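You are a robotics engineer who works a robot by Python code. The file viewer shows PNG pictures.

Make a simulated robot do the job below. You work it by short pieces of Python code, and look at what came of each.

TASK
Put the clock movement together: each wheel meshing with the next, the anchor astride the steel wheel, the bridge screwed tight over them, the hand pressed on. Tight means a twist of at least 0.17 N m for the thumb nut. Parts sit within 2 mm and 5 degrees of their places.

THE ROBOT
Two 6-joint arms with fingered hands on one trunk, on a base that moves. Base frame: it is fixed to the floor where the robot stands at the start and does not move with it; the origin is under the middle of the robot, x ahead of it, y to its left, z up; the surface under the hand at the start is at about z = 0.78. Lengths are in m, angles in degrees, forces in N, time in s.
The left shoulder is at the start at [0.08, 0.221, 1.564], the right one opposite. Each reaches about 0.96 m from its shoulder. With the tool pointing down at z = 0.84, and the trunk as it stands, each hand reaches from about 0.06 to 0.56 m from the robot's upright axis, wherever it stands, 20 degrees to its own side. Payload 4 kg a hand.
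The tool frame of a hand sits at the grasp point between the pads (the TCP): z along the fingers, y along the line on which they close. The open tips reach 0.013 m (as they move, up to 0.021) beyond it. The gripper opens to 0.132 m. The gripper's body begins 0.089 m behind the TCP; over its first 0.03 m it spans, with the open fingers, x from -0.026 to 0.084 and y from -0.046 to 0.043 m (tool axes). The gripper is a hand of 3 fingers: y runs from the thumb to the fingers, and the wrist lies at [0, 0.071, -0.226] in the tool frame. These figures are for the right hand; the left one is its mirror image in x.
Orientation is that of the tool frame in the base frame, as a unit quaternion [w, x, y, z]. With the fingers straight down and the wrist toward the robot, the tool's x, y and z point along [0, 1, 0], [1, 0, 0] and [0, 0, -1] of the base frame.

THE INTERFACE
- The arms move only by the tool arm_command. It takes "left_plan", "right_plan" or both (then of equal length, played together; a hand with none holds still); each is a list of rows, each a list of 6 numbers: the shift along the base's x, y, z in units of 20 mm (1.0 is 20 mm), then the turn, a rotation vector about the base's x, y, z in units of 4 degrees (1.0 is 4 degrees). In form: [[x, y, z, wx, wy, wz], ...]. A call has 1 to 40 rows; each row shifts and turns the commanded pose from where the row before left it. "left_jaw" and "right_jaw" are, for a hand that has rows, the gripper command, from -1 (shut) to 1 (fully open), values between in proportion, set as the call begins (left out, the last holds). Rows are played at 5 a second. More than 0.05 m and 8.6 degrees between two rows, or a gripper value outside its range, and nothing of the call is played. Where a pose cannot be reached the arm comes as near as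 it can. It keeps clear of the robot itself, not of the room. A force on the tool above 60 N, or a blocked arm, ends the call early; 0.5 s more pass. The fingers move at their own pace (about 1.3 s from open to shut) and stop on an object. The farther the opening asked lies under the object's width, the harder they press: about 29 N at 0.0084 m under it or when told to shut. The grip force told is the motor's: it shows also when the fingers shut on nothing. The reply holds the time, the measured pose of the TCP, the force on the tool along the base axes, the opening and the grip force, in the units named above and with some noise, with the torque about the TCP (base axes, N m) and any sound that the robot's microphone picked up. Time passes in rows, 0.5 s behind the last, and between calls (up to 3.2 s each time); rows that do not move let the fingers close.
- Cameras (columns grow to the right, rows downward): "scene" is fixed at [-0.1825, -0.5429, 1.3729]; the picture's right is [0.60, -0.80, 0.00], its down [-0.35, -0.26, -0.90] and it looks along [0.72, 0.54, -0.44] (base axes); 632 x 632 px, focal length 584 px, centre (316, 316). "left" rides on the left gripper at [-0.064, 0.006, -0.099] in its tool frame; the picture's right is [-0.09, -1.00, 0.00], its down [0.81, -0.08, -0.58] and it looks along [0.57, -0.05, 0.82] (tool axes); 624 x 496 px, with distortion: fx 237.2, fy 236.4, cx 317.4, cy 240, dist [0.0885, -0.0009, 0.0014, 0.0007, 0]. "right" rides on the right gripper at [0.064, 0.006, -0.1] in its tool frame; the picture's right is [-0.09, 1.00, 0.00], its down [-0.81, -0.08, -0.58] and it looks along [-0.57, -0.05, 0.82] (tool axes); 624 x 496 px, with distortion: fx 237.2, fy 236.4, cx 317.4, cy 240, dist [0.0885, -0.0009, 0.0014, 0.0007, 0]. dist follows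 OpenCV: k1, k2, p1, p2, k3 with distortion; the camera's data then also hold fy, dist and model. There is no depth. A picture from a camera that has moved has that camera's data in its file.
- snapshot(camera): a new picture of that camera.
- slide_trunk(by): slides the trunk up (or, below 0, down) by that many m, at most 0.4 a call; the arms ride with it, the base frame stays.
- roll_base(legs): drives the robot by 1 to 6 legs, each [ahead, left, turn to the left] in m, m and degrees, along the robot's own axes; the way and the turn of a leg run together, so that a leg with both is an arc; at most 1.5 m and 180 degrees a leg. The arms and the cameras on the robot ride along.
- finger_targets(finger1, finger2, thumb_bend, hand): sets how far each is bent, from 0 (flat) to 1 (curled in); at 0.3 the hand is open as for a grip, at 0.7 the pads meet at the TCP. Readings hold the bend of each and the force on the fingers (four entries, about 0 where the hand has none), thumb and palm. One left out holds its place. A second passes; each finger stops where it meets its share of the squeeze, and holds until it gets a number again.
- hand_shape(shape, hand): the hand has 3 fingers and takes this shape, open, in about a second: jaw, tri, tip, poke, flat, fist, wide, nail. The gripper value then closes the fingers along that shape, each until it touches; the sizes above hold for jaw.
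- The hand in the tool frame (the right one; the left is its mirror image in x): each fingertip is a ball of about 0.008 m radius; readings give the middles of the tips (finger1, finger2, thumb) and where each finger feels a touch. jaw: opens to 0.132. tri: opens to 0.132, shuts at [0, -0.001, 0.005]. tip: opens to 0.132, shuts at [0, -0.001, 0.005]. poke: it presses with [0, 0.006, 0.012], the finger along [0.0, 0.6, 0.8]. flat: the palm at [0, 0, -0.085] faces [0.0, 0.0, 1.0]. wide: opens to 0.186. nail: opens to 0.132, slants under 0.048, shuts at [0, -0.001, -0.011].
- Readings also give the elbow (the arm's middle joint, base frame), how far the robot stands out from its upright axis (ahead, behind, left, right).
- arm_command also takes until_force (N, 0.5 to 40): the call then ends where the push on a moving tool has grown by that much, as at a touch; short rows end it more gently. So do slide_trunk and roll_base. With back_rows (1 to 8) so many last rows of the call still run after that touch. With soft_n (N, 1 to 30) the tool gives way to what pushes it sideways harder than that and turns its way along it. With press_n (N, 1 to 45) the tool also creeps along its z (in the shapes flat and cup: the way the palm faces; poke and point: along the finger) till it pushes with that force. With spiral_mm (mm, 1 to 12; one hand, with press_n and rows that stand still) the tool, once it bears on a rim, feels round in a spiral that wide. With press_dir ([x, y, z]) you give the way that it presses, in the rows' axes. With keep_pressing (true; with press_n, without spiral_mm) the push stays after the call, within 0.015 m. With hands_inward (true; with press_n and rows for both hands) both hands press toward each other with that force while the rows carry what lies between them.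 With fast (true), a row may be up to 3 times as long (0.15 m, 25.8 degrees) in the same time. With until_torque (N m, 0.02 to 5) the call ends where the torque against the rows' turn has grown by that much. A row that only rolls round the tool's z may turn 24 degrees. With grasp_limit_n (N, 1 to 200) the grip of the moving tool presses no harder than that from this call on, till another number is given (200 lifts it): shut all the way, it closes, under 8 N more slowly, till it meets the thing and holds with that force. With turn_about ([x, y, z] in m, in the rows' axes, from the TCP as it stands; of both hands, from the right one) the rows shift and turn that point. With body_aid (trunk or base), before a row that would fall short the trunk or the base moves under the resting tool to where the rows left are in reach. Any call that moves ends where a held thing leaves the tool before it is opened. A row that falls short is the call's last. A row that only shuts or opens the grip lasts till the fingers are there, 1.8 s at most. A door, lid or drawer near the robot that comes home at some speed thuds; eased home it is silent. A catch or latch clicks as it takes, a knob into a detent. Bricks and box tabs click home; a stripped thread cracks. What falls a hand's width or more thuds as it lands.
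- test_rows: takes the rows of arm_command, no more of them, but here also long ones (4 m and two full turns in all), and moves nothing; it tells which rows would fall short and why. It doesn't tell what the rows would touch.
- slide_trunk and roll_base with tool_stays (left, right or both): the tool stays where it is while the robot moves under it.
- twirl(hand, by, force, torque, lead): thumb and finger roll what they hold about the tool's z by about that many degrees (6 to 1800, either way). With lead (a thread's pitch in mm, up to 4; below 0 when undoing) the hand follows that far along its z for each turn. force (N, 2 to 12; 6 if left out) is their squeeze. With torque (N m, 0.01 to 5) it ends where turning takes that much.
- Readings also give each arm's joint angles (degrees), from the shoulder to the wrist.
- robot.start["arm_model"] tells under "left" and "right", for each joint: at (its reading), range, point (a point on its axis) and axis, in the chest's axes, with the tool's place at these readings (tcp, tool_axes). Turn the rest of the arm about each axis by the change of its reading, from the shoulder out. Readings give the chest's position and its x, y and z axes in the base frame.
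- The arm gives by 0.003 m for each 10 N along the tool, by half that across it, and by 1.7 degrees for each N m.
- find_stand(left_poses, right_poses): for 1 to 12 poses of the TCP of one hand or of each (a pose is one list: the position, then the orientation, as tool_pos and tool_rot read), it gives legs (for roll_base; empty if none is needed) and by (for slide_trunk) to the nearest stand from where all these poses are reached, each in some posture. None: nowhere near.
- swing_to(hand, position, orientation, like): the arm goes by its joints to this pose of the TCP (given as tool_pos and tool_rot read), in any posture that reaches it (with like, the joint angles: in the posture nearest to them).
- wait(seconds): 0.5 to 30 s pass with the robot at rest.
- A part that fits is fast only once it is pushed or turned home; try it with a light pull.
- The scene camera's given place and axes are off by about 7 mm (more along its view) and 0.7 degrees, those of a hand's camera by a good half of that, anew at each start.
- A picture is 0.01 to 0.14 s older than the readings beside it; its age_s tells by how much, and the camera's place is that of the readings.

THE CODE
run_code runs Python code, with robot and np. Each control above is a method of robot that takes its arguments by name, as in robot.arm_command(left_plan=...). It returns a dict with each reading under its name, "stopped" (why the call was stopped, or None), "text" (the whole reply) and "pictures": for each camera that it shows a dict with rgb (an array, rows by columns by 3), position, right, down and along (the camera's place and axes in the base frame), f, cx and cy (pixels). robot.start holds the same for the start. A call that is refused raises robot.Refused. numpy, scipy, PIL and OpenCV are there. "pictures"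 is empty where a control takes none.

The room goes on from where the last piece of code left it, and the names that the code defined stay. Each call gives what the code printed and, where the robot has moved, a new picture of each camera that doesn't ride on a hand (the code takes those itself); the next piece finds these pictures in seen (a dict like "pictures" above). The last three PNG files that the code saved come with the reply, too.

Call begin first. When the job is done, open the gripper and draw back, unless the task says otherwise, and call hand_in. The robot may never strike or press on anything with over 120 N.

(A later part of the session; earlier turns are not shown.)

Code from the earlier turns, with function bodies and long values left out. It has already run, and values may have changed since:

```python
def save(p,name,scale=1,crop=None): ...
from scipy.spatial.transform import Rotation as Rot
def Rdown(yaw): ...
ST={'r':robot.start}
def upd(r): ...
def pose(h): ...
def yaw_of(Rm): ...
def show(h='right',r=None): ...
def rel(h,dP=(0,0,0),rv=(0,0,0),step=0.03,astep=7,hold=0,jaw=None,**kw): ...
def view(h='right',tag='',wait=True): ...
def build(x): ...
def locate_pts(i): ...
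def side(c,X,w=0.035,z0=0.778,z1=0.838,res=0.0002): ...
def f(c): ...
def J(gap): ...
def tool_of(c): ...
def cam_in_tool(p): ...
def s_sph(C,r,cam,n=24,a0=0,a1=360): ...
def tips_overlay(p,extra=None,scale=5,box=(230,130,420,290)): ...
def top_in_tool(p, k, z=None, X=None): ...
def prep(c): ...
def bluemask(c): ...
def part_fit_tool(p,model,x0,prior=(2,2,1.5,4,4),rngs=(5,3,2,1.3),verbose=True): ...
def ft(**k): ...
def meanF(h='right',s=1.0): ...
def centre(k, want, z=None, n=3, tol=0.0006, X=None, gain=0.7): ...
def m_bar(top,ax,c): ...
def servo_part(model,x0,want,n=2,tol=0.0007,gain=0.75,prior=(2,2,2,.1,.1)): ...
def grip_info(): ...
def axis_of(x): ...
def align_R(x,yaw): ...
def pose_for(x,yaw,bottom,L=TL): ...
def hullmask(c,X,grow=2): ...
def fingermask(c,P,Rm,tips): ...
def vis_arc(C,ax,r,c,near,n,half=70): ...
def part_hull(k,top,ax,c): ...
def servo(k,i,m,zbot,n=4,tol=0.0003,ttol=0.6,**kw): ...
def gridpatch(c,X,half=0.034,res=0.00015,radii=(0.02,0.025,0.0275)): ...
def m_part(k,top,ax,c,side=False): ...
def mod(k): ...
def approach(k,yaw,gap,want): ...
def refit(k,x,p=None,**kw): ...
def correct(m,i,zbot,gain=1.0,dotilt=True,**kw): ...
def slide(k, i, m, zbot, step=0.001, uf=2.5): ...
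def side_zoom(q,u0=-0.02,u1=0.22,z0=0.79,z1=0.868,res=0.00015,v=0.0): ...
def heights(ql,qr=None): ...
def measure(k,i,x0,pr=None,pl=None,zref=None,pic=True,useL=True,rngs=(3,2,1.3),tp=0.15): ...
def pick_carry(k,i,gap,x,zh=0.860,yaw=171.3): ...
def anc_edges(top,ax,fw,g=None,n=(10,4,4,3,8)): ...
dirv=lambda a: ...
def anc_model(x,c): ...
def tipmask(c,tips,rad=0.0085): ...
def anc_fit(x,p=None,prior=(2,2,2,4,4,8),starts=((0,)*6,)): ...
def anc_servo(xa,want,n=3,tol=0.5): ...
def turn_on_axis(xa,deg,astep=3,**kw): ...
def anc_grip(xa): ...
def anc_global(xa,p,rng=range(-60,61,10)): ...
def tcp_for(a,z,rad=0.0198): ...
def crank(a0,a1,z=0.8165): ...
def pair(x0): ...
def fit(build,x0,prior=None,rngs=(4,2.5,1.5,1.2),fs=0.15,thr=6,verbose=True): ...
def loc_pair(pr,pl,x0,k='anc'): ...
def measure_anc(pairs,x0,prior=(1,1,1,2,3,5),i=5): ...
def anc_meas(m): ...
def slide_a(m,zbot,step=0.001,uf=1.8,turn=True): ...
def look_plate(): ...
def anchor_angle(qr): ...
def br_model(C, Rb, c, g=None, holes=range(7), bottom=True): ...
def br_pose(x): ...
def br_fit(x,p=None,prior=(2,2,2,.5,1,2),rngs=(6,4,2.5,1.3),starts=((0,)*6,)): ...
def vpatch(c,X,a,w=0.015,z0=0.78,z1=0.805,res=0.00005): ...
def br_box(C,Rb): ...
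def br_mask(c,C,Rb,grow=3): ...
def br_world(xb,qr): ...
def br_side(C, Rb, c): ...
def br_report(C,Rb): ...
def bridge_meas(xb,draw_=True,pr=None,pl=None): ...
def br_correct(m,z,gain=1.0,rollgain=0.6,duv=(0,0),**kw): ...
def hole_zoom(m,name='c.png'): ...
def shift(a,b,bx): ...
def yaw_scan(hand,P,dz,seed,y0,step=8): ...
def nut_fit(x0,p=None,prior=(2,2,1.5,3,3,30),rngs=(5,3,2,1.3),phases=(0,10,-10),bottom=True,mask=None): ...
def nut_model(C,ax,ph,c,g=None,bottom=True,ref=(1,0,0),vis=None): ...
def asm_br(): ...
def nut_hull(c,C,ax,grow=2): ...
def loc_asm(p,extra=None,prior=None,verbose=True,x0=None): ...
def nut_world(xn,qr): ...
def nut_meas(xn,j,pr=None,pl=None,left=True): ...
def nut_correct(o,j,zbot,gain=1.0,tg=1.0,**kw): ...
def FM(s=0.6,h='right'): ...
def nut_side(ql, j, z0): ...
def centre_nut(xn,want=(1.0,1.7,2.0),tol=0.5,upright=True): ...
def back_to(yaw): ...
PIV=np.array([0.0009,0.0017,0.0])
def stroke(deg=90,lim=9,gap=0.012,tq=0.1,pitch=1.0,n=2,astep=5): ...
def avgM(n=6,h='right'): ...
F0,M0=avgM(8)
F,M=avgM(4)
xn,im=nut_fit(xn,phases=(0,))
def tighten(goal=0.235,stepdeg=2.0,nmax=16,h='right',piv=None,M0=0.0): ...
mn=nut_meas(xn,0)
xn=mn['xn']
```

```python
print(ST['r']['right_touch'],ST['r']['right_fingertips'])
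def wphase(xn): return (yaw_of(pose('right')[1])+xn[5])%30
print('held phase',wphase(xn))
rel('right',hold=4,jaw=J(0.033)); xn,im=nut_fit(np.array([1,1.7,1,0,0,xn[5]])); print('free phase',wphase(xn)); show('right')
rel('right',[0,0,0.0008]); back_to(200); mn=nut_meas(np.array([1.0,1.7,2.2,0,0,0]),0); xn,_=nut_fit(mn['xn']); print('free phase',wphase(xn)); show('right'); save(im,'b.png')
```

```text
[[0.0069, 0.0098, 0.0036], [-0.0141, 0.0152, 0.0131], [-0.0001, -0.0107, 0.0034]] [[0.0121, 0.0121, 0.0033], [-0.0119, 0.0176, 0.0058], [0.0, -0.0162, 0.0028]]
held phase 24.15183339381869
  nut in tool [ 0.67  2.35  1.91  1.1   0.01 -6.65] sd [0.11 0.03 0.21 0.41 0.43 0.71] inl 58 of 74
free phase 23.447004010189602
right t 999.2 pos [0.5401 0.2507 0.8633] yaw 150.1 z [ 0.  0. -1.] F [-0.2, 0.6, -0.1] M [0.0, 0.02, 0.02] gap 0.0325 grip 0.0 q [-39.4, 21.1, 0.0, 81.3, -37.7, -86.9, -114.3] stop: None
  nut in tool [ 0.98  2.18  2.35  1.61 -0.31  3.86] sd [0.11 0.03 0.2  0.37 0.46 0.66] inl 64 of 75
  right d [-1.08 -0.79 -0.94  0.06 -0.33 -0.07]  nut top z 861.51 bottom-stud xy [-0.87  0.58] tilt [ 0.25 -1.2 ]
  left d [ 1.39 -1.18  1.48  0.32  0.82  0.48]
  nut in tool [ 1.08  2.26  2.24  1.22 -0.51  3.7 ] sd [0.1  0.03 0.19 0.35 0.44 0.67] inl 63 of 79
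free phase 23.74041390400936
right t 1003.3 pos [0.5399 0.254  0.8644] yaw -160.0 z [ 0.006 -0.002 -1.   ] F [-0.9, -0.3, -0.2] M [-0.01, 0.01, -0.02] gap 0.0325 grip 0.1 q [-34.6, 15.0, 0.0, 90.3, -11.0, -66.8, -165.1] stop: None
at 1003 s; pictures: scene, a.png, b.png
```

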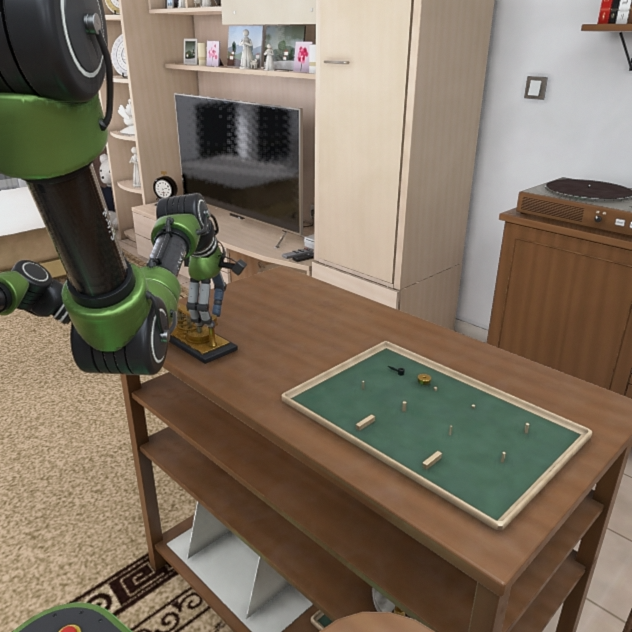

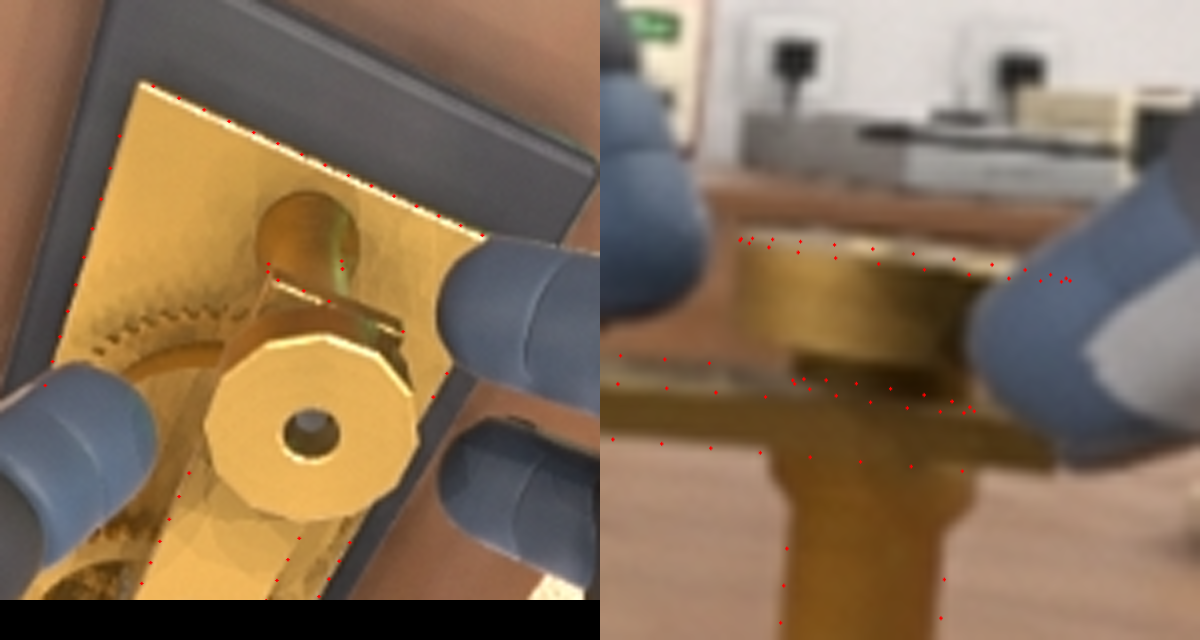

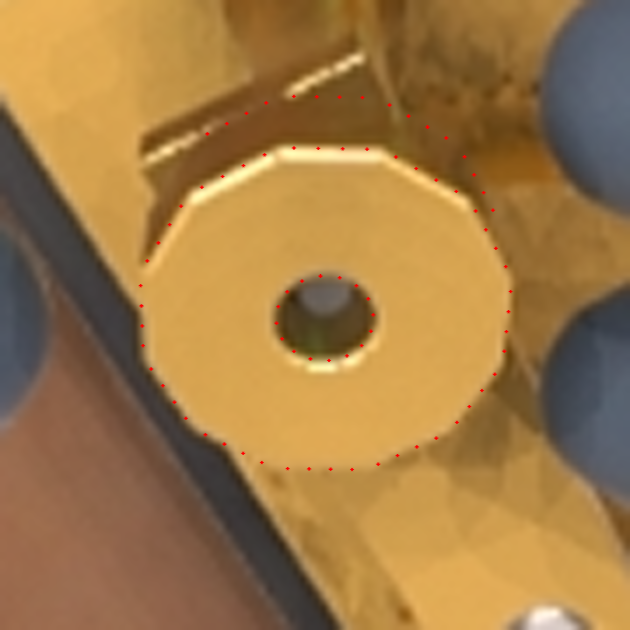

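```python
def tighten(goal=0.235,stepdeg=3.0,ymin=169,h='right',piv=None,M0=0.0,nmax=20):
    piv=PIV if piv is None else piv; F=np.zeros(3); log=[]; y=yaw_of(pose(h)[1])%360; last=0
    for k in range(nmax):
        sd_=stepdeg if last<0.12 else 2.0
        if y-sd_<ymin: break
        P,Rm=pose(h); d=np.clip(F/20,-0.3,0.3)*1e-3*[1,1,0]
        r=rel(h,d,[0,0,-sd_],astep=1.5,turn_about=(Rm@piv).tolist())
        F,M=avgM(2 if last<0.08 else 4,h); y=yaw_of(pose(h)[1])%360; last=M[2]-M0; t=ST['r'].get(h+'_touch')
        print('  yaw %.1f'%y,'F',F.round(1),'Mz %.3f'%last,[ST['r'][h+'_finger forces'][i] for i in (0,1,4)],'touch z',[q and round(q[2]*1e3,1) for q in t] if t else None,r['stopped'] or '',[l for l in r['text'].split('\n') if 'sound' in l or 'heard' in l or 'microph' in l] or '')
        log.append((y,last))
        if last>goal or r['stopped']: break
    return log
centre_nut(xn,want=(1.0,1.7,1.9),tol=0.4); xn,_=nut_fit(xn,phases=(0,))
r=rel('right',hold=6,jaw=J(0.008),grasp_limit_n=20); grip_info()
lg=tighten()
mn=nut_meas(xn,0); xn=mn['xn']; print(wphase(xn))
```

```text
nut in tool [0.44 0.94 2.19 1.1  0.24 3.88] sd [0.1  0.03 0.19 0.35 0.43 0.65] inl 68 of 78
  gap 0.0184 grip 20.7 forces [7.1, 8.5, 0.0, 0.0, 17.9, 0.1] touch [[0.0089, 0.0095, 0.0044], [-0.0072, 0.0107, 0.004], [-0.0006, -0.0101, 0.003]] tips [[0.012, 0.0141, 0.0032], [-0.0122, 0.0155, 0.0035], [-0.0003, -0.0166, 0.0028]] F [2.09, 1.22, -0.16] None
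  yaw 197.0 F [ 2.8  1.9 -0.1] Mz 0.035 [8.6, 7.9, 18.6] touch z [3.6, 3.9, 3.4]  
  yaw 194.0 F [0.9 1.2 0. ] Mz 0.010 [9.1, 8.7, 16.9] touch z [3.5, 4.1, 3.2]  
  yaw 190.9 F [-0.2  1.6 -0. ] Mz 0.015 [9.2, 9.0, 16.4] touch z [4.0, 4.2, 2.7]  
  yaw 188.3 F [ 0.8 -0.1 -0.2] Mz 0.035 [6.7, 5.9, 10.7] touch z [2.8, 3.8, 3.2]  
  yaw 185.1 F [0.2 1.9 0.1] Mz 0.015 [6.2, 6.2, 10.4] touch z [2.3, 3.4, 3.0]  
  yaw 182.3 F [-0.1  1.6 -0. ] Mz 0.015 [7.3, 6.9, 11.8] touch z [3.0, 4.2, 3.4]  
  yaw 179.0 F [0.6 1.8 0.2] Mz 0.045 [9.0, 8.6, 15.6] touch z [2.8, 4.9, 3.8]  
  yaw 175.9 F [0.3 2.8 0. ] Mz 0.015 [9.0, 9.2, 15.5] touch z [3.3, 4.7, 2.6]  
  yaw 173.2 F [1.4 0.9 0.1] Mz 0.035 [9.4, 9.6, 16.5] touch z [3.0, 4.9, 3.0]  
  yaw 169.9 F [-0.1  1.4  0.1] Mz -0.020 [9.7, 10.1, 15.8] touch z [2.8, 5.0, 2.6]  
  nut in tool [ 0.71  1.91  0.8  -0.3   0.79  6.52] sd [0.15 0.04 0.28 0.4  0.64 0.92] inl 39 of 53
  right d [-0.33 -1.09  1.58  0.14 -0.29 -0.03]  nut top z 861.87 bottom-stud xy [-0.28 -0.15] tilt [-0.92  0.16]
  left d [ 1.52 -0.89  1.46  0.3   0.79  0.33]
26.453995613685862
at 1026 s; pictures: scene, a.png
```

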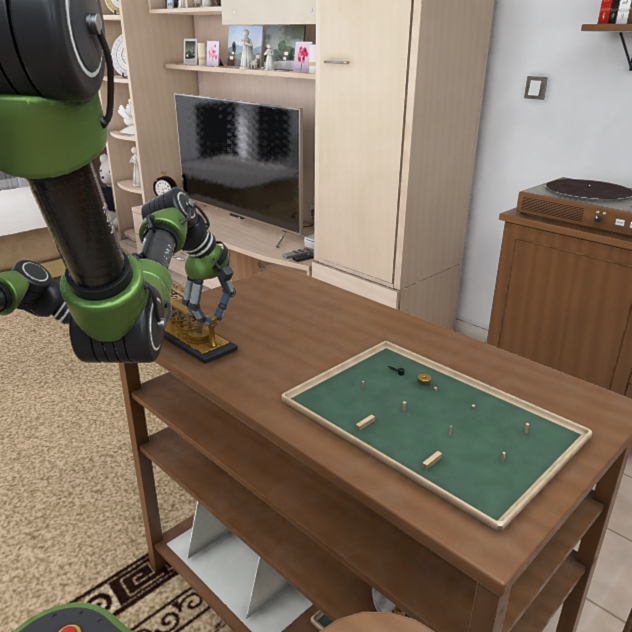

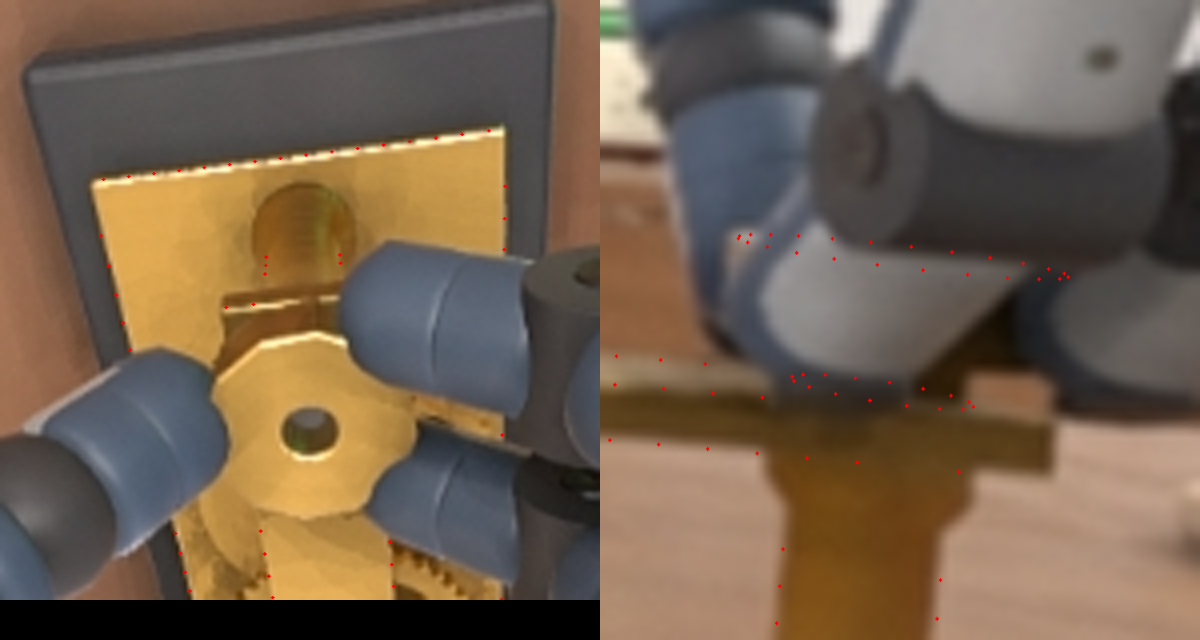

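```python
def short_stroke(y0=202,y1=168,lim=14,gap=0.010,zt=1.9,j=0):
    global xn
    back_to(y0); xn,_=nut_fit(np.array([1.0,1.7,2.0,0,0,0])); ph=wphase(xn); centre_nut(xn,want=(1.0,1.7,zt),tol=0.5)
    r=rel('right',hold=5,jaw=J(gap),grasp_limit_n=lim); P,Rm=pose('right'); F=np.array(r['right_mean force'])
    r=rel('right',np.clip(F/12,-0.4,0.4)*1e-3*[1,1,0],[0,0,y1-yaw_of(Rm)%360],astep=2.5,turn_about=(Rm@PIV).tolist(),until_torque=0.11); st=r['stopped']
    F,M=avgM(3); t=ST['r'].get('right_touch')
    print('start phase %.1f end yaw %.1f'%(ph,yaw_of(pose('right')[1])%360),'F',F.round(1),'Mz %.3f'%M[2],'touch z',[q and round(q[2]*1e3,1) for q in t] if t else None,st or '')
    return M[2],st
for k in range(8):
    mz,st=short_stroke()
    if st or mz>0.075: break
mn=nut_meas(xn,0); xn=mn['xn']; print(wphase(xn))
```

```text
nut in tool [-0.03  1.11  1.74  1.01  0.14  4.79] sd [0.11 0.03 0.2  0.36 0.43 0.63] inl 62 of 80
start phase 27.0 end yaw 168.1 F [ 0.3  0.6 -0.2] Mz 0.013 touch z [3.4, 3.8, 2.6] 
  nut in tool [1.51 1.72 2.25 0.76 0.02 0.49] sd [0.12 0.03 0.22 0.39 0.45 0.71] inl 63 of 77
start phase 22.1 end yaw 168.2 F [0.6 1.1 0. ] Mz 0.007 touch z [3.8, 4.1, 2.7] 
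  nut in tool [ 1.41  2.72  2.03  1.11 -0.36 -2.95] sd [0.1  0.03 0.19 0.35 0.44 0.64] inl 63 of 76
start phase 18.9 end yaw 168.1 F [ 3.2  1.  -0.6] Mz 0.033 touch z [4.5, 4.2, 3.0] 
  nut in tool [ 1.19  1.41  1.63  0.67  0.2  -0.46] sd [0.11 0.03 0.21 0.37 0.42 0.64] inl 62 of 78
start phase 21.3 end yaw 168.1 F [ 0.6  1.  -0.2] Mz 0.047 touch z [5.0, 4.0, 3.1] 
  nut in tool [ 1.28  0.91  2.22  1.31  0.3  -4.03] sd [0.12 0.03 0.21 0.4  0.45 0.66] inl 64 of 74
start phase 18.0 end yaw 168.4 F [-0.8 -3.2 -0.1] Mz 0.077 touch z [4.3, 3.6, 3.2] 
  nut in tool [  0.23   2.09   1.32   0.84   0.64 -13.31] sd [0.18 0.04 0.32 0.49 0.69 1.02] inl 42 of 51
  right d [-0.98  0.65 -0.09  0.02 -0.17  0.  ]  nut top z 861.40 bottom-stud xy [-0.34  0.35] tilt [-0.66 -0.66]
  left d [ 1.43 -0.92  1.38  0.29  0.77  0.4 ]
5.078563542910899
at 1085 s; pictures: scene, a.png
```

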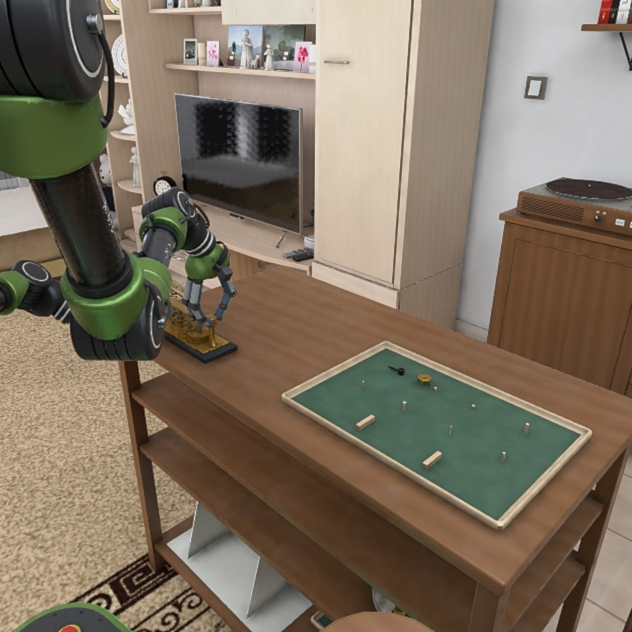

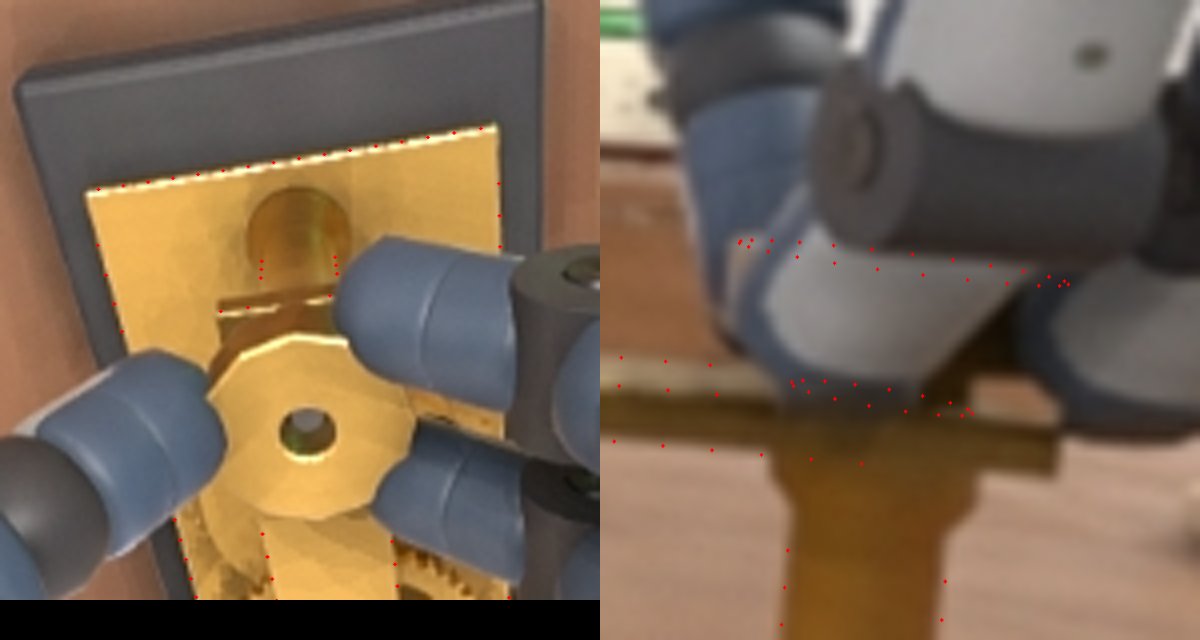

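```python
import io,contextlib
def quiet(f,*a,**k):
    with contextlib.redirect_stdout(io.StringIO()): return f(*a,**k)
def tighten(goal=0.235,stepdeg=3.0,ymin=169,h='right',piv=None,M0=0.0,nmax=20,fitf=None):
    global xn
    piv=PIV if piv is None else piv; F=np.zeros(3); log=[]; y=yaw_of(pose(h)[1])%360; last=0; fitf=fitf or nut_fit
    for k in range(nmax):
        sd_=stepdeg if last<0.14 else 2.0
        if y-sd_<ymin: break
        P,Rm=pose(h); d=np.clip(F/20,-0.3,0.3)*1e-3*[1,1,0]
        r=rel(h,d,[0,0,-sd_],astep=1.5,turn_about=(Rm@piv).tolist())
        F,M=avgM(2 if last<0.06 else 4,h); y=yaw_of(pose(h)[1])%360; last=M[2]-M0; t=ST['r'].get(h+'_touch')
        xn,_=quiet(fitf,xn,view(h,wait=False),phases=(0,3),prior=(1,1,1,1,1,30))
        print('  yaw %.1f'%y,'F',F.round(1),'Mz %.3f'%last,'nut angle %.1f'%((y+xn[5])%30),[ST['r'][h+'_finger forces'][i] for i in (0,1,4)],'touch z',[q and round(q[2]*1e3,1) for q in t] if t else None,r['stopped'] or '',[l for l in r['text'].split('\n') if 'sound' in l or 'heard' in l or 'microph' in l] or '')
        log.append((y,last))
        if last>goal or r['stopped']: break
    return log
back_to(202); xn,_=nut_fit(np.array([1.0,1.7,2.0,0,0,0])); print('free',wphase(xn)); centre_nut(xn,want=(1.0,1.7,1.5),tol=0.4)
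r=rel('right',hold=6,jaw=J(0.006),grasp_limit_n=26); grip_info(); xn,_=nut_fit(xn); print('gripped',wphase(xn))
lg=tighten()
mn=nut_meas(xn,0); xn=mn['xn']; print(wphase(xn))
```

```text
nut in tool [ 1.01  1.98  2.31  1.16  0.48 14.23] sd [0.1  0.03 0.19 0.36 0.45 0.65] inl 64 of 77
free 5.835894585840151
  gap 0.0149 grip 25.7 forces [12.1, 12.3, 0.1, 0.0, 25.6, 0.0] touch [[0.0082, 0.0117, 0.0055], [-0.0086, 0.0111, 0.0052], [0.0014, -0.0081, 0.0041]] tips [[0.0122, 0.0154, 0.0047], [-0.0119, 0.0149, 0.0049], [-0.0005, -0.0145, 0.0036]] F [2.23, 1.05, 0.23] None
  nut in tool [ 0.36  2.94  1.06  1.73  0.01 12.93] sd [0.16 0.03 0.29 0.48 0.63 0.91] inl 41 of 57
gripped 4.693459010593983
  yaw 199.0 F [5.3 0.7 0.1] Mz 0.055 nut angle 2.2 [12.5, 11.5, 26.9] touch z [5.5, 4.4, 4.1]  
  yaw 195.8 F [ 5.7  0.4 -0.1] Mz 0.100 nut angle 29.7 [13.0, 11.6, 27.1] touch z [5.6, 4.8, 4.0]  
  yaw 192.9 F [3.7 2.1 0. ] Mz 0.158 nut angle 27.2 [14.7, 14.0, 27.5] touch z [6.0, 3.3, 3.4]  
  yaw 191.1 F [ 3.  -0.6 -0.1] Mz 0.195 nut angle 25.5 [18.9, 15.2, 27.1] touch z [7.8, 4.6, 4.4]  
  yaw 189.1 F [ 2.4 -1.2 -0.1] Mz 0.232 nut angle 24.2 [21.7, 16.3, 26.4] touch z [8.9, 5.0, 4.0]  
  yaw 187.1 F [ 2.8 -1.8 -0.1] Mz 0.278 nut angle 22.7 [25.1, 17.6, 27.4] touch z [10.2, 4.0, 3.9]  
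  nut in tool [ -0.22   2.87   0.55   1.6    0.67 -14.76] sd [0.13 0.04 0.24 0.38 0.59 0.85] inl 43 of 55
  right d [-0.16 -0.6  -0.6  -0.01 -0.4   0.02]  nut top z 861.11 bottom-stud xy [-0.47  0.55] tilt [-1.04 -1.15]
  left d [ 1.53 -0.94  1.45  0.29  0.77  0.42]
22.368555248404135
at 1108 s; pictures: scene, a.png
```

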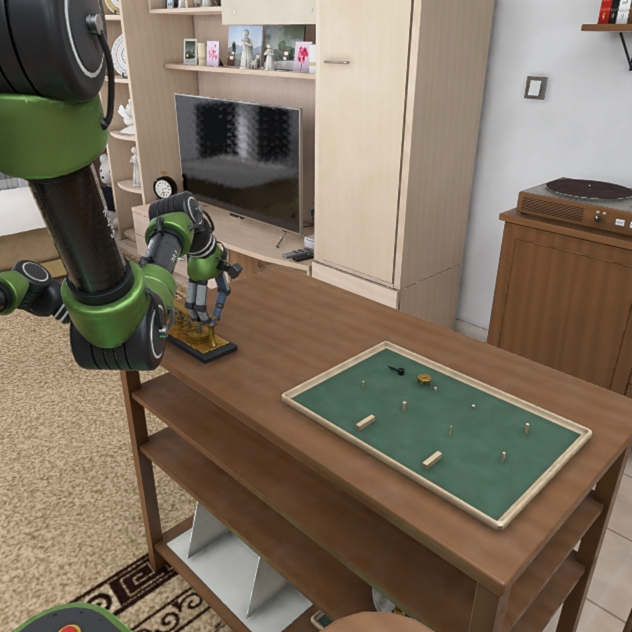

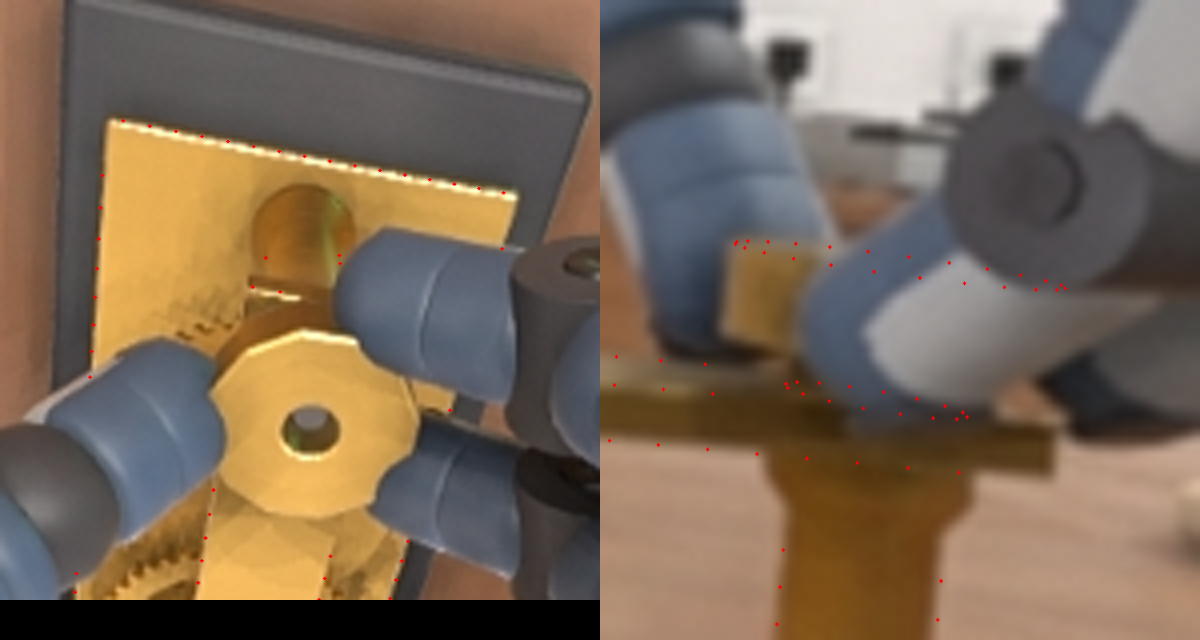

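```python
TILT=2.5
def Rt(yaw,t=None): return Rdown(yaw)@Rot.from_euler('x',-(TILT if t is None else t),degrees=True).as_matrix()
def centre_nut(xn,want=(1.0,1.7,2.0),tol=0.5,h='right'):
    P,Rm=pose(h); R2=Rt(yaw_of(Rm)); d=Rm@xn[:3]*1e-3-R2@np.array(want)*1e-3; v=Rot.from_matrix(R2@Rm.T).as_rotvec(degrees=True)
    if np.abs(d).max()>tol*1e-3 or np.abs(v).max()>0.7:
        rel(h,d,v,step=0.002,astep=1.5,hold=1,until_force=3); return True
rel('right',hold=4,jaw=J(0.033)); rel('right',[0,0,0.002]); back_to(200)
xn,_=nut_fit(np.array([1.0,1.7,3.5,0,0,0])); print('free',wphase(xn)); centre_nut(xn,want=(1.0,1.7,3.0),tol=0.3)
mn=nut_meas(np.array([1.0,1.7,3.0,0,TILT,xn[5]]),0); xn=mn['xn']; show('right')
r=rel('right',hold=6,jaw=J(0.008),grasp_limit_n=18); grip_info()
mn=nut_meas(xn,0)
```

```text
nut in tool [ 1.03  2.3   2.42  0.83 -0.29  2.25] sd [0.11 0.03 0.2  0.38 0.44 0.66] inl 63 of 76
free 22.19788248503238
  nut in tool [0.35 1.61 3.65 0.87 2.83 2.36] sd [0.12 0.03 0.23 0.42 0.45 0.67] inl 61 of 73
  right d [ 0.46 -0.53  0.54 -0.05 -0.34  0.1 ]  nut top z 861.34 bottom-stud xy [-0.72  0.47] tilt [-0.31 -0.96]
  left d [ 1.62 -0.85  1.55  0.28  0.88  0.37]
right t 1114.2 pos [0.5382 0.2525 0.8653] yaw -160.2 z [-0.042 -0.014 -0.999] F [1.1, 0.2, -0.4] M [-0.01, 0.0, -0.01] gap 0.0333 grip 0.1 q [-34.0, 16.6, 0.0, 88.8, -9.7, -69.3, -165.6] stop: None
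  gap 0.0206 grip 17.6 forces [6.2, 6.2, 0.0, 0.0, 14.4, 0.0] touch [[0.008, 0.0101, 0.003], [-0.0077, 0.012, 0.0036], [-0.0006, -0.01, 0.0018]] tips [[0.0122, 0.0152, 0.0041], [-0.0116, 0.0142, 0.0035], [-0.0001, -0.0155, 0.0023]] F [1.63, 0.37, 0.07] None
  nut in tool [0.33 2.24 3.44 1.42 3.69 2.6 ] sd [0.15 0.04 0.28 0.43 0.67 0.83] inl 45 of 51
  right d [ 0.28 -0.07 -0.46 -0.   -0.38  0.05]  nut top z 860.77 bottom-stud xy [-0.64  0.82] tilt [-0.92 -1.8 ]
  left d [ 1.48 -0.94  1.41  0.28  0.72  0.43]
at 1117 s; pictures: scene, a.png
```

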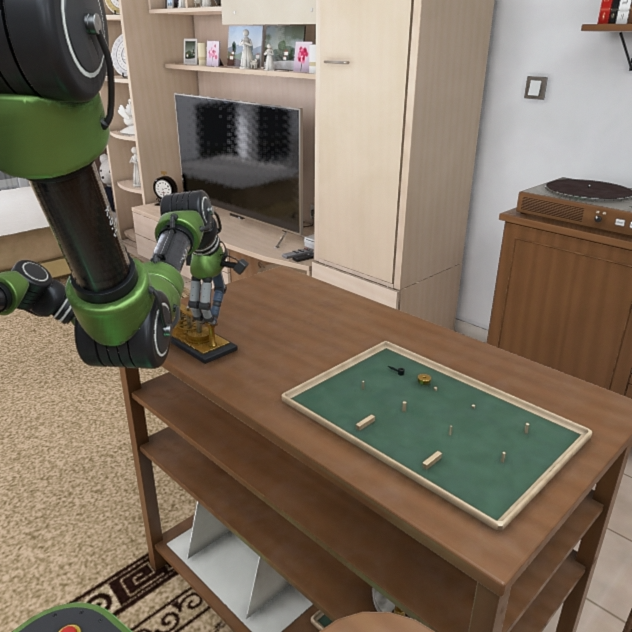

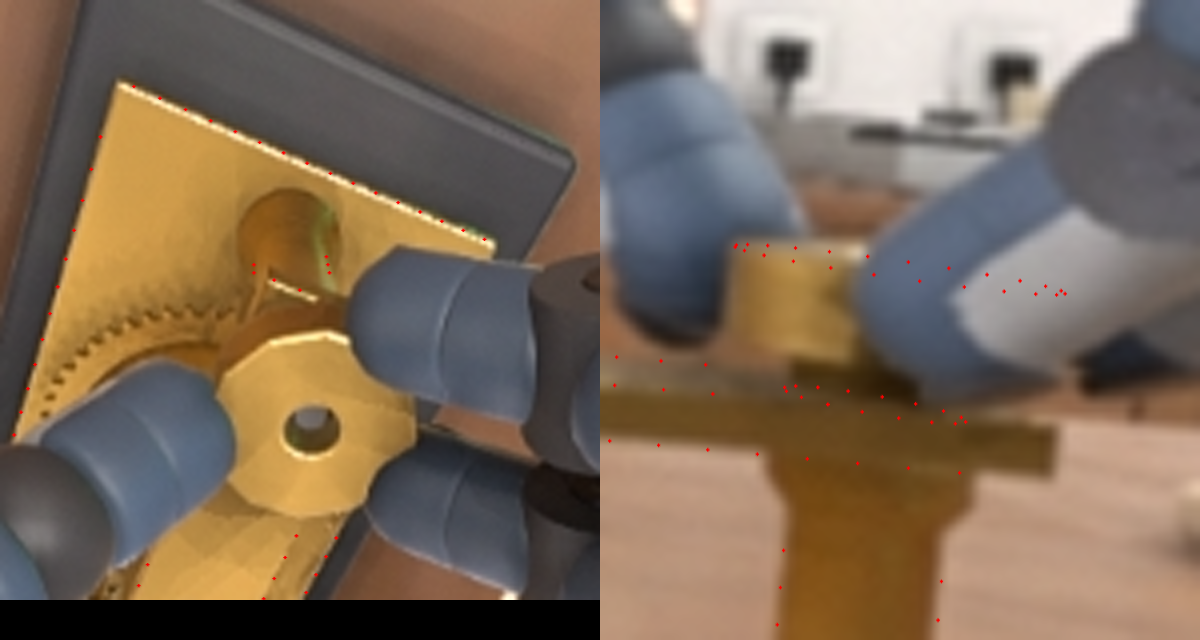

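```python
xn=mn['xn']
lg=tighten(stepdeg=6,ymin=108)
mn=nut_meas(xn,0); xn=mn['xn']; print(wphase(xn))
```

```text
yaw 194.1 F [ 1.8  1.5 -0.2] Mz 0.080 nut angle 21.6 [8.1, 7.6, 14.6] touch z [3.7, 3.9, 3.5]  
  yaw 188.1 F [ 1.9 -0.   0.1] Mz 0.088 nut angle 17.7 [9.4, 6.3, 14.3] touch z [4.5, 4.0, 3.0]  
  yaw 182.4 F [ 2.1 -1.6  0.1] Mz 0.135 nut angle 12.2 [10.4, 6.5, 14.7] touch z [4.3, 4.6, 3.4]  
  yaw 176.4 F [ 0.4  0.4 -0.1] Mz 0.145 nut angle 7.7 [10.2, 7.9, 14.0] touch z [3.5, 4.3, 3.6]  
  yaw 174.4 F [ 2.4 -1.5  0. ] Mz 0.125 nut angle 5.4 [10.7, 6.7, 15.4] touch z [3.5, 4.1, 3.1]  
  yaw 168.3 F [-0.  -2.6 -0.2] Mz 0.160 nut angle 0.8 [12.2, 6.8, 14.6] touch z [3.9, 3.7, 3.8]  
  yaw 166.4 F [ 0.1 -1.8  0.1] Mz 0.168 nut angle 29.3 [10.8, 6.7, 15.3] touch z [4.4, 3.6, 3.2]  
  yaw 164.3 F [ 1.9 -2.  -0.1] Mz 0.165 nut angle 27.8 [11.4, 6.8, 15.5] touch z [3.7, 3.6, 3.2]  
  yaw 162.3 F [0.2 0.3 0.2] Mz 0.163 nut angle 27.4 [10.7, 8.2, 14.5] touch z [4.6, 4.0, 3.5]  
  yaw 160.4 F [-0.4 -2.9 -0.2] Mz 0.168 nut angle 25.9 [12.2, 7.8, 15.1] touch z [4.0, 4.7, 4.0]  
  yaw 158.7 F [ 0.1  0.7 -0.1] Mz 0.163 nut angle 24.6 [11.0, 8.9, 14.9] touch z [4.2, 3.6, 3.2]  
  yaw 156.2 F [-0.4  0.8 -0.2] Mz 0.170 nut angle 22.2 [11.0, 9.2, 14.8] touch z [4.5, 4.1, 3.7]  
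  yaw 154.4 F [-1.4 -2.6  0.1] Mz 0.200 nut angle 20.6 [13.0, 7.9, 14.9] touch z [3.7, 4.2, 2.6]  
  yaw 152.4 F [-2.6 -0.7  0.1] Mz 0.172 nut angle 18.6 [12.7, 8.8, 13.6] touch z [4.8, 4.2, 2.2]  
  yaw 150.2 F [-2.7 -1.4 -0. ] Mz 0.210 nut angle 17.5 [12.9, 8.4, 13.8] touch z [4.3, 4.2, 2.5]  
  yaw 148.6 F [-0.5  0.8 -0.1] Mz 0.207 nut angle 16.4 [11.5, 8.9, 14.7] touch z [3.8, 4.0, 2.6]  
  yaw 146.7 F [-2.7 -0.5 -0.1] Mz 0.210 nut angle 13.5 [13.1, 8.7, 13.9] touch z [3.8, 4.2, 2.2]  
  yaw 144.4 F [-2.7 -0.5  0.1] Mz 0.217 nut angle 13.2 [13.4, 8.6, 14.2] touch z [4.0, 3.9, 3.6]  
  yaw 142.7 F [-0.4  0.9  0.1] Mz 0.203 nut angle 10.3 [11.8, 8.9, 14.9] touch z [3.7, 3.6, 2.8]  
  yaw 140.6 F [-2.6 -0.3  0.2] Mz 0.222 nut angle 9.3 [13.5, 8.7, 14.2] touch z [3.0, 4.1, 2.9]  
  nut in tool [  1.36   3.04   1.13  -2.79   3.64 -10.54] sd [0.16 0.04 0.31 0.42 0.75 1.18] inl 31 of 51
  right d [ 0.65 -0.76  0.37  0.05 -0.17  0.2 ]  nut top z 863.76 bottom-stud xy [-1.25 -1.71] tilt [0.55 2.5 ]
  left d [ 1.55 -1.07  1.51  0.29  0.82  0.47]
10.033001286604161
at 1175 s; pictures: scene, a.png
```

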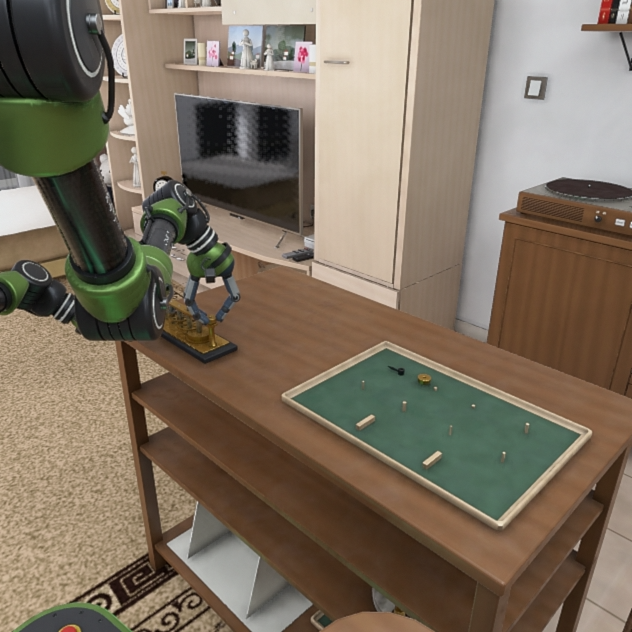

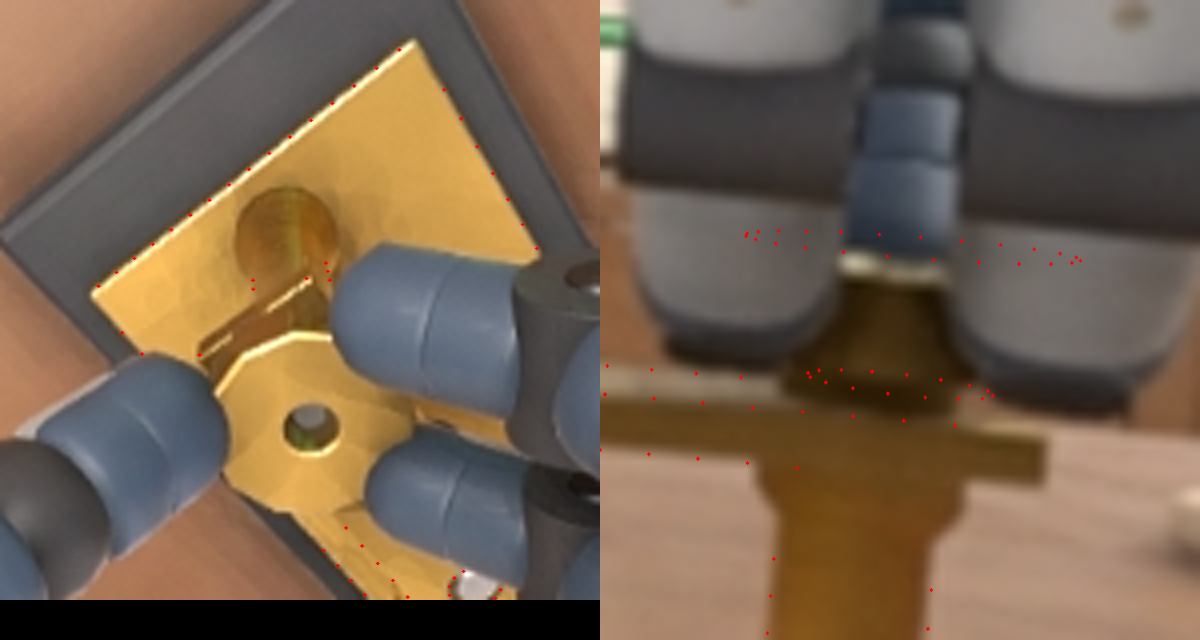

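```python
xn=np.array([0.4,2.8,3.0,1,3,xn[5]])
lg=tighten(goal=0.245,stepdeg=2,ymin=126)
F,M=avgM(8); print(F.round(2),M.round(3))
mn=nut_meas(xn,0); xn=mn['xn']; print(wphase(xn))
```

```text
yaw 138.2 F [-0.8 -2.1 -0.1] Mz 0.235 nut angle 7.1 [13.2, 7.7, 15.4] touch z [4.0, 4.3, 3.5]  
  yaw 136.2 F [-0.6 -0.3  0.2] Mz 0.193 nut angle 7.4 [11.1, 9.6, 14.0] touch z [3.9, 3.7, 3.9]  
  yaw 134.2 F [-2.6 -1.3 -0.1] Mz 0.125 nut angle 8.5 [11.2, 10.0, 12.9] touch z [3.0, 3.7, 3.3]  
  yaw 132.0 F [-3.  -1.4 -0.2] Mz 0.110 nut angle 7.9 [9.0, 11.2, 13.0] touch z [2.9, 4.4, 3.3]  
  yaw 130.0 F [-4.6 -2.8  0.2] Mz 0.080 nut angle 9.0 [8.6, 11.1, 12.6] touch z [4.3, 3.5, 3.3]  
  yaw 128.2 F [-5.1 -2.  -0. ] Mz 0.100 nut angle 8.5 [8.0, 11.8, 12.8] touch z [4.3, 3.9, 3.2]  
  yaw 126.0 F [-5.4 -2.3  0.1] Mz 0.125 nut angle 8.9 [8.1, 11.8, 12.8] touch z [4.8, 3.6, 2.8]  
[-5.37 -2.43  0.09] [-0.029  0.017  0.125]
  nut in tool [-1.82  2.9   2.89 -0.92  2.47  2.01] sd [0.28 0.04 0.47 0.63 0.75 1.17] inl 35 of 47
  right d [ 1.77  0.53 -3.04 -0.05 -0.02  0.09]  nut top z 859.90 bottom-stud xy [-0.32  0.08] tilt [0.8  0.77]
  left d [ 1.4  -1.06  1.49  0.27  0.8   0.42]
8.114016722919615
at 1198 s; pictures: scene, a.png
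```

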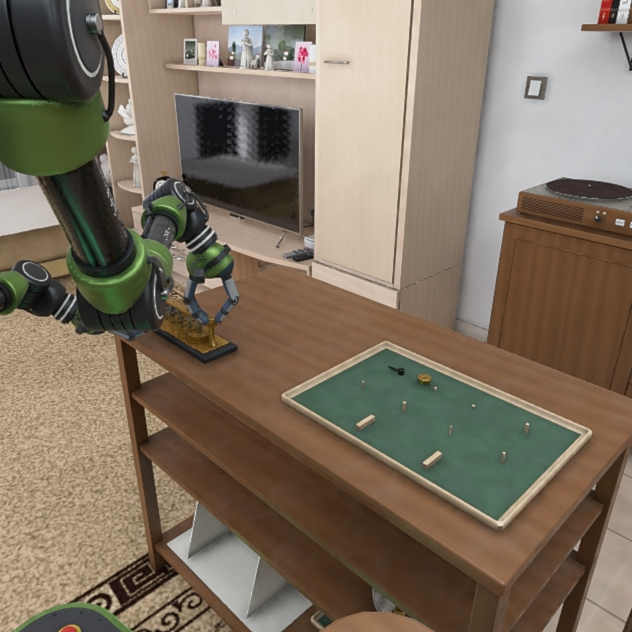

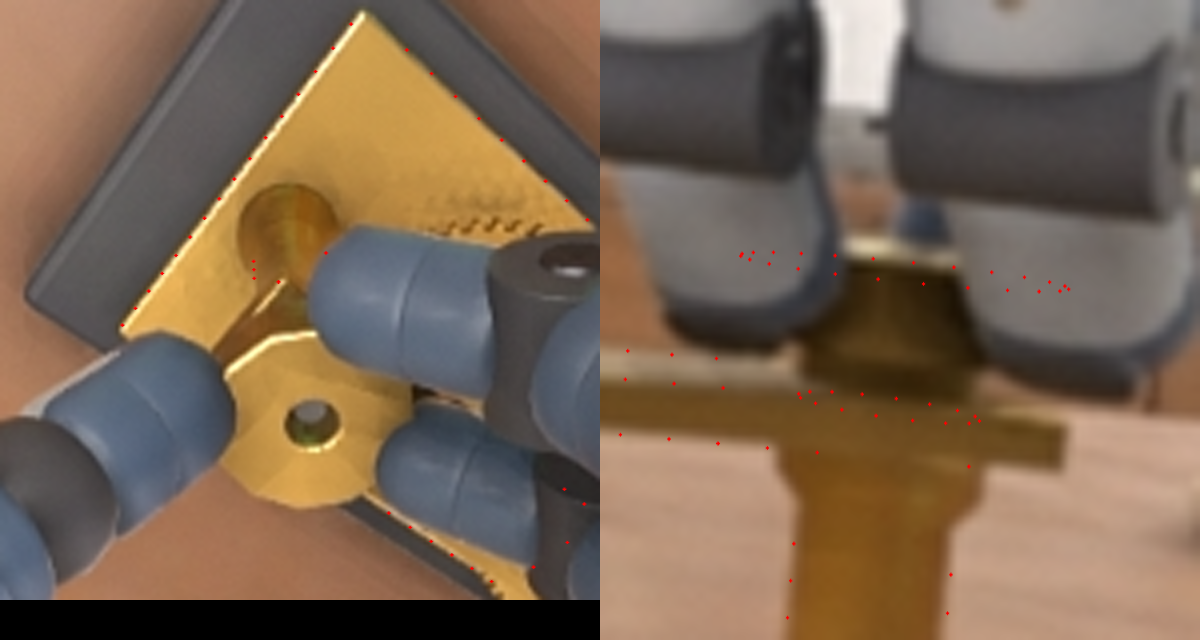

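```python
rel('right',hold=4,jaw=J(0.033)); back_to(187)
xn,_=nut_fit(np.array([1.0,1.7,3.0,0,TILT,0])); print('free',wphase(xn)); 
if centre_nut(xn,want=(1.0,2.0,2.6),tol=0.4): xn,_=nut_fit(np.array([1.0,2.0,2.6,0,TILT,xn[5]]))
r=rel('right',hold=6,jaw=J(0.006),grasp_limit_n=25); grip_info(); xn,_=nut_fit(xn,phases=(0,)); print('gripped',wphase(xn))
lg=tighten(goal=0.24,stepdeg=2.5,ymin=160)
mn=nut_meas(xn,0); xn=mn['xn']; print(wphase(xn))
```

```text
nut in tool [-0.93  0.6   3.18  0.05  2.6   1.76] sd [0.11 0.03 0.2  0.35 0.43 0.68] inl 66 of 79
free 8.732833156372635
  nut in tool [1.46 2.1  3.43 0.48 2.12 1.68] sd [0.1  0.03 0.18 0.34 0.42 0.65] inl 68 of 77
  gap 0.0204 grip 25.1 forces [12.2, 10.4, 0.0, 0.1, 23.3, 0.0] touch [[0.0067, 0.0134, 0.0044], [-0.0077, 0.0123, 0.0035], [0.0009, -0.0091, 0.0023]] tips [[0.0116, 0.0161, 0.0039], [-0.0119, 0.0145, 0.0039], [0.0, -0.0146, 0.0022]] F [1.98, 0.13, 0.12] None
  nut in tool [1.21 2.89 2.36 0.7  3.14 1.16] sd [0.18 0.04 0.32 0.5  0.67 0.88] inl 37 of 52
gripped 8.380591610483464
  yaw 185.0 F [ 2.6 -0.9 -0.3] Mz 0.200 nut angle 7.8 [14.4, 10.6, 24.0] touch z [3.7, 3.8, 2.0]  
  yaw 183.0 F [ 2.2 -1.5 -0. ] Mz 0.217 nut angle 7.7 [15.8, 10.4, 23.8] touch z [3.4, 2.7, 3.5]  
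  yaw 181.0 F [ 2.7 -1.4  0.2] Mz 0.232 nut angle 5.4 [15.8, 10.2, 24.3] touch z [3.9, 3.0, 2.9]  
  yaw 178.9 F [ 2.  -1.9 -0.1] Mz 0.227 nut angle 3.7 [16.3, 10.2, 23.7] touch z [3.8, 3.6, 3.6]  
  yaw 176.8 F [0.3 1.6 0.1] Mz 0.227 nut angle 1.1 [14.8, 11.0, 21.6] touch z [4.6, 4.4, 3.7]  
  yaw 175.2 F [ 0.1  1.7 -0. ] Mz 0.242 nut angle 0.8 [15.2, 11.0, 21.9] touch z [3.9, 3.2, 2.4]  
  nut in tool [0.88 2.76 2.84 0.42 3.02 5.05] sd [0.13 0.04 0.25 0.39 0.65 0.88] inl 43 of 52
  right d [ 0.51 -0.17  0.39 -0.   -0.34  0.19]  nut top z 861.23 bottom-stud xy [-0.45  0.37] tilt [-0.78 -0.55]
  left d [ 1.62 -0.92  1.45  0.27  0.81  0.37]
0.2663668947312203
at 1226 s; pictures: scene, a.png
```

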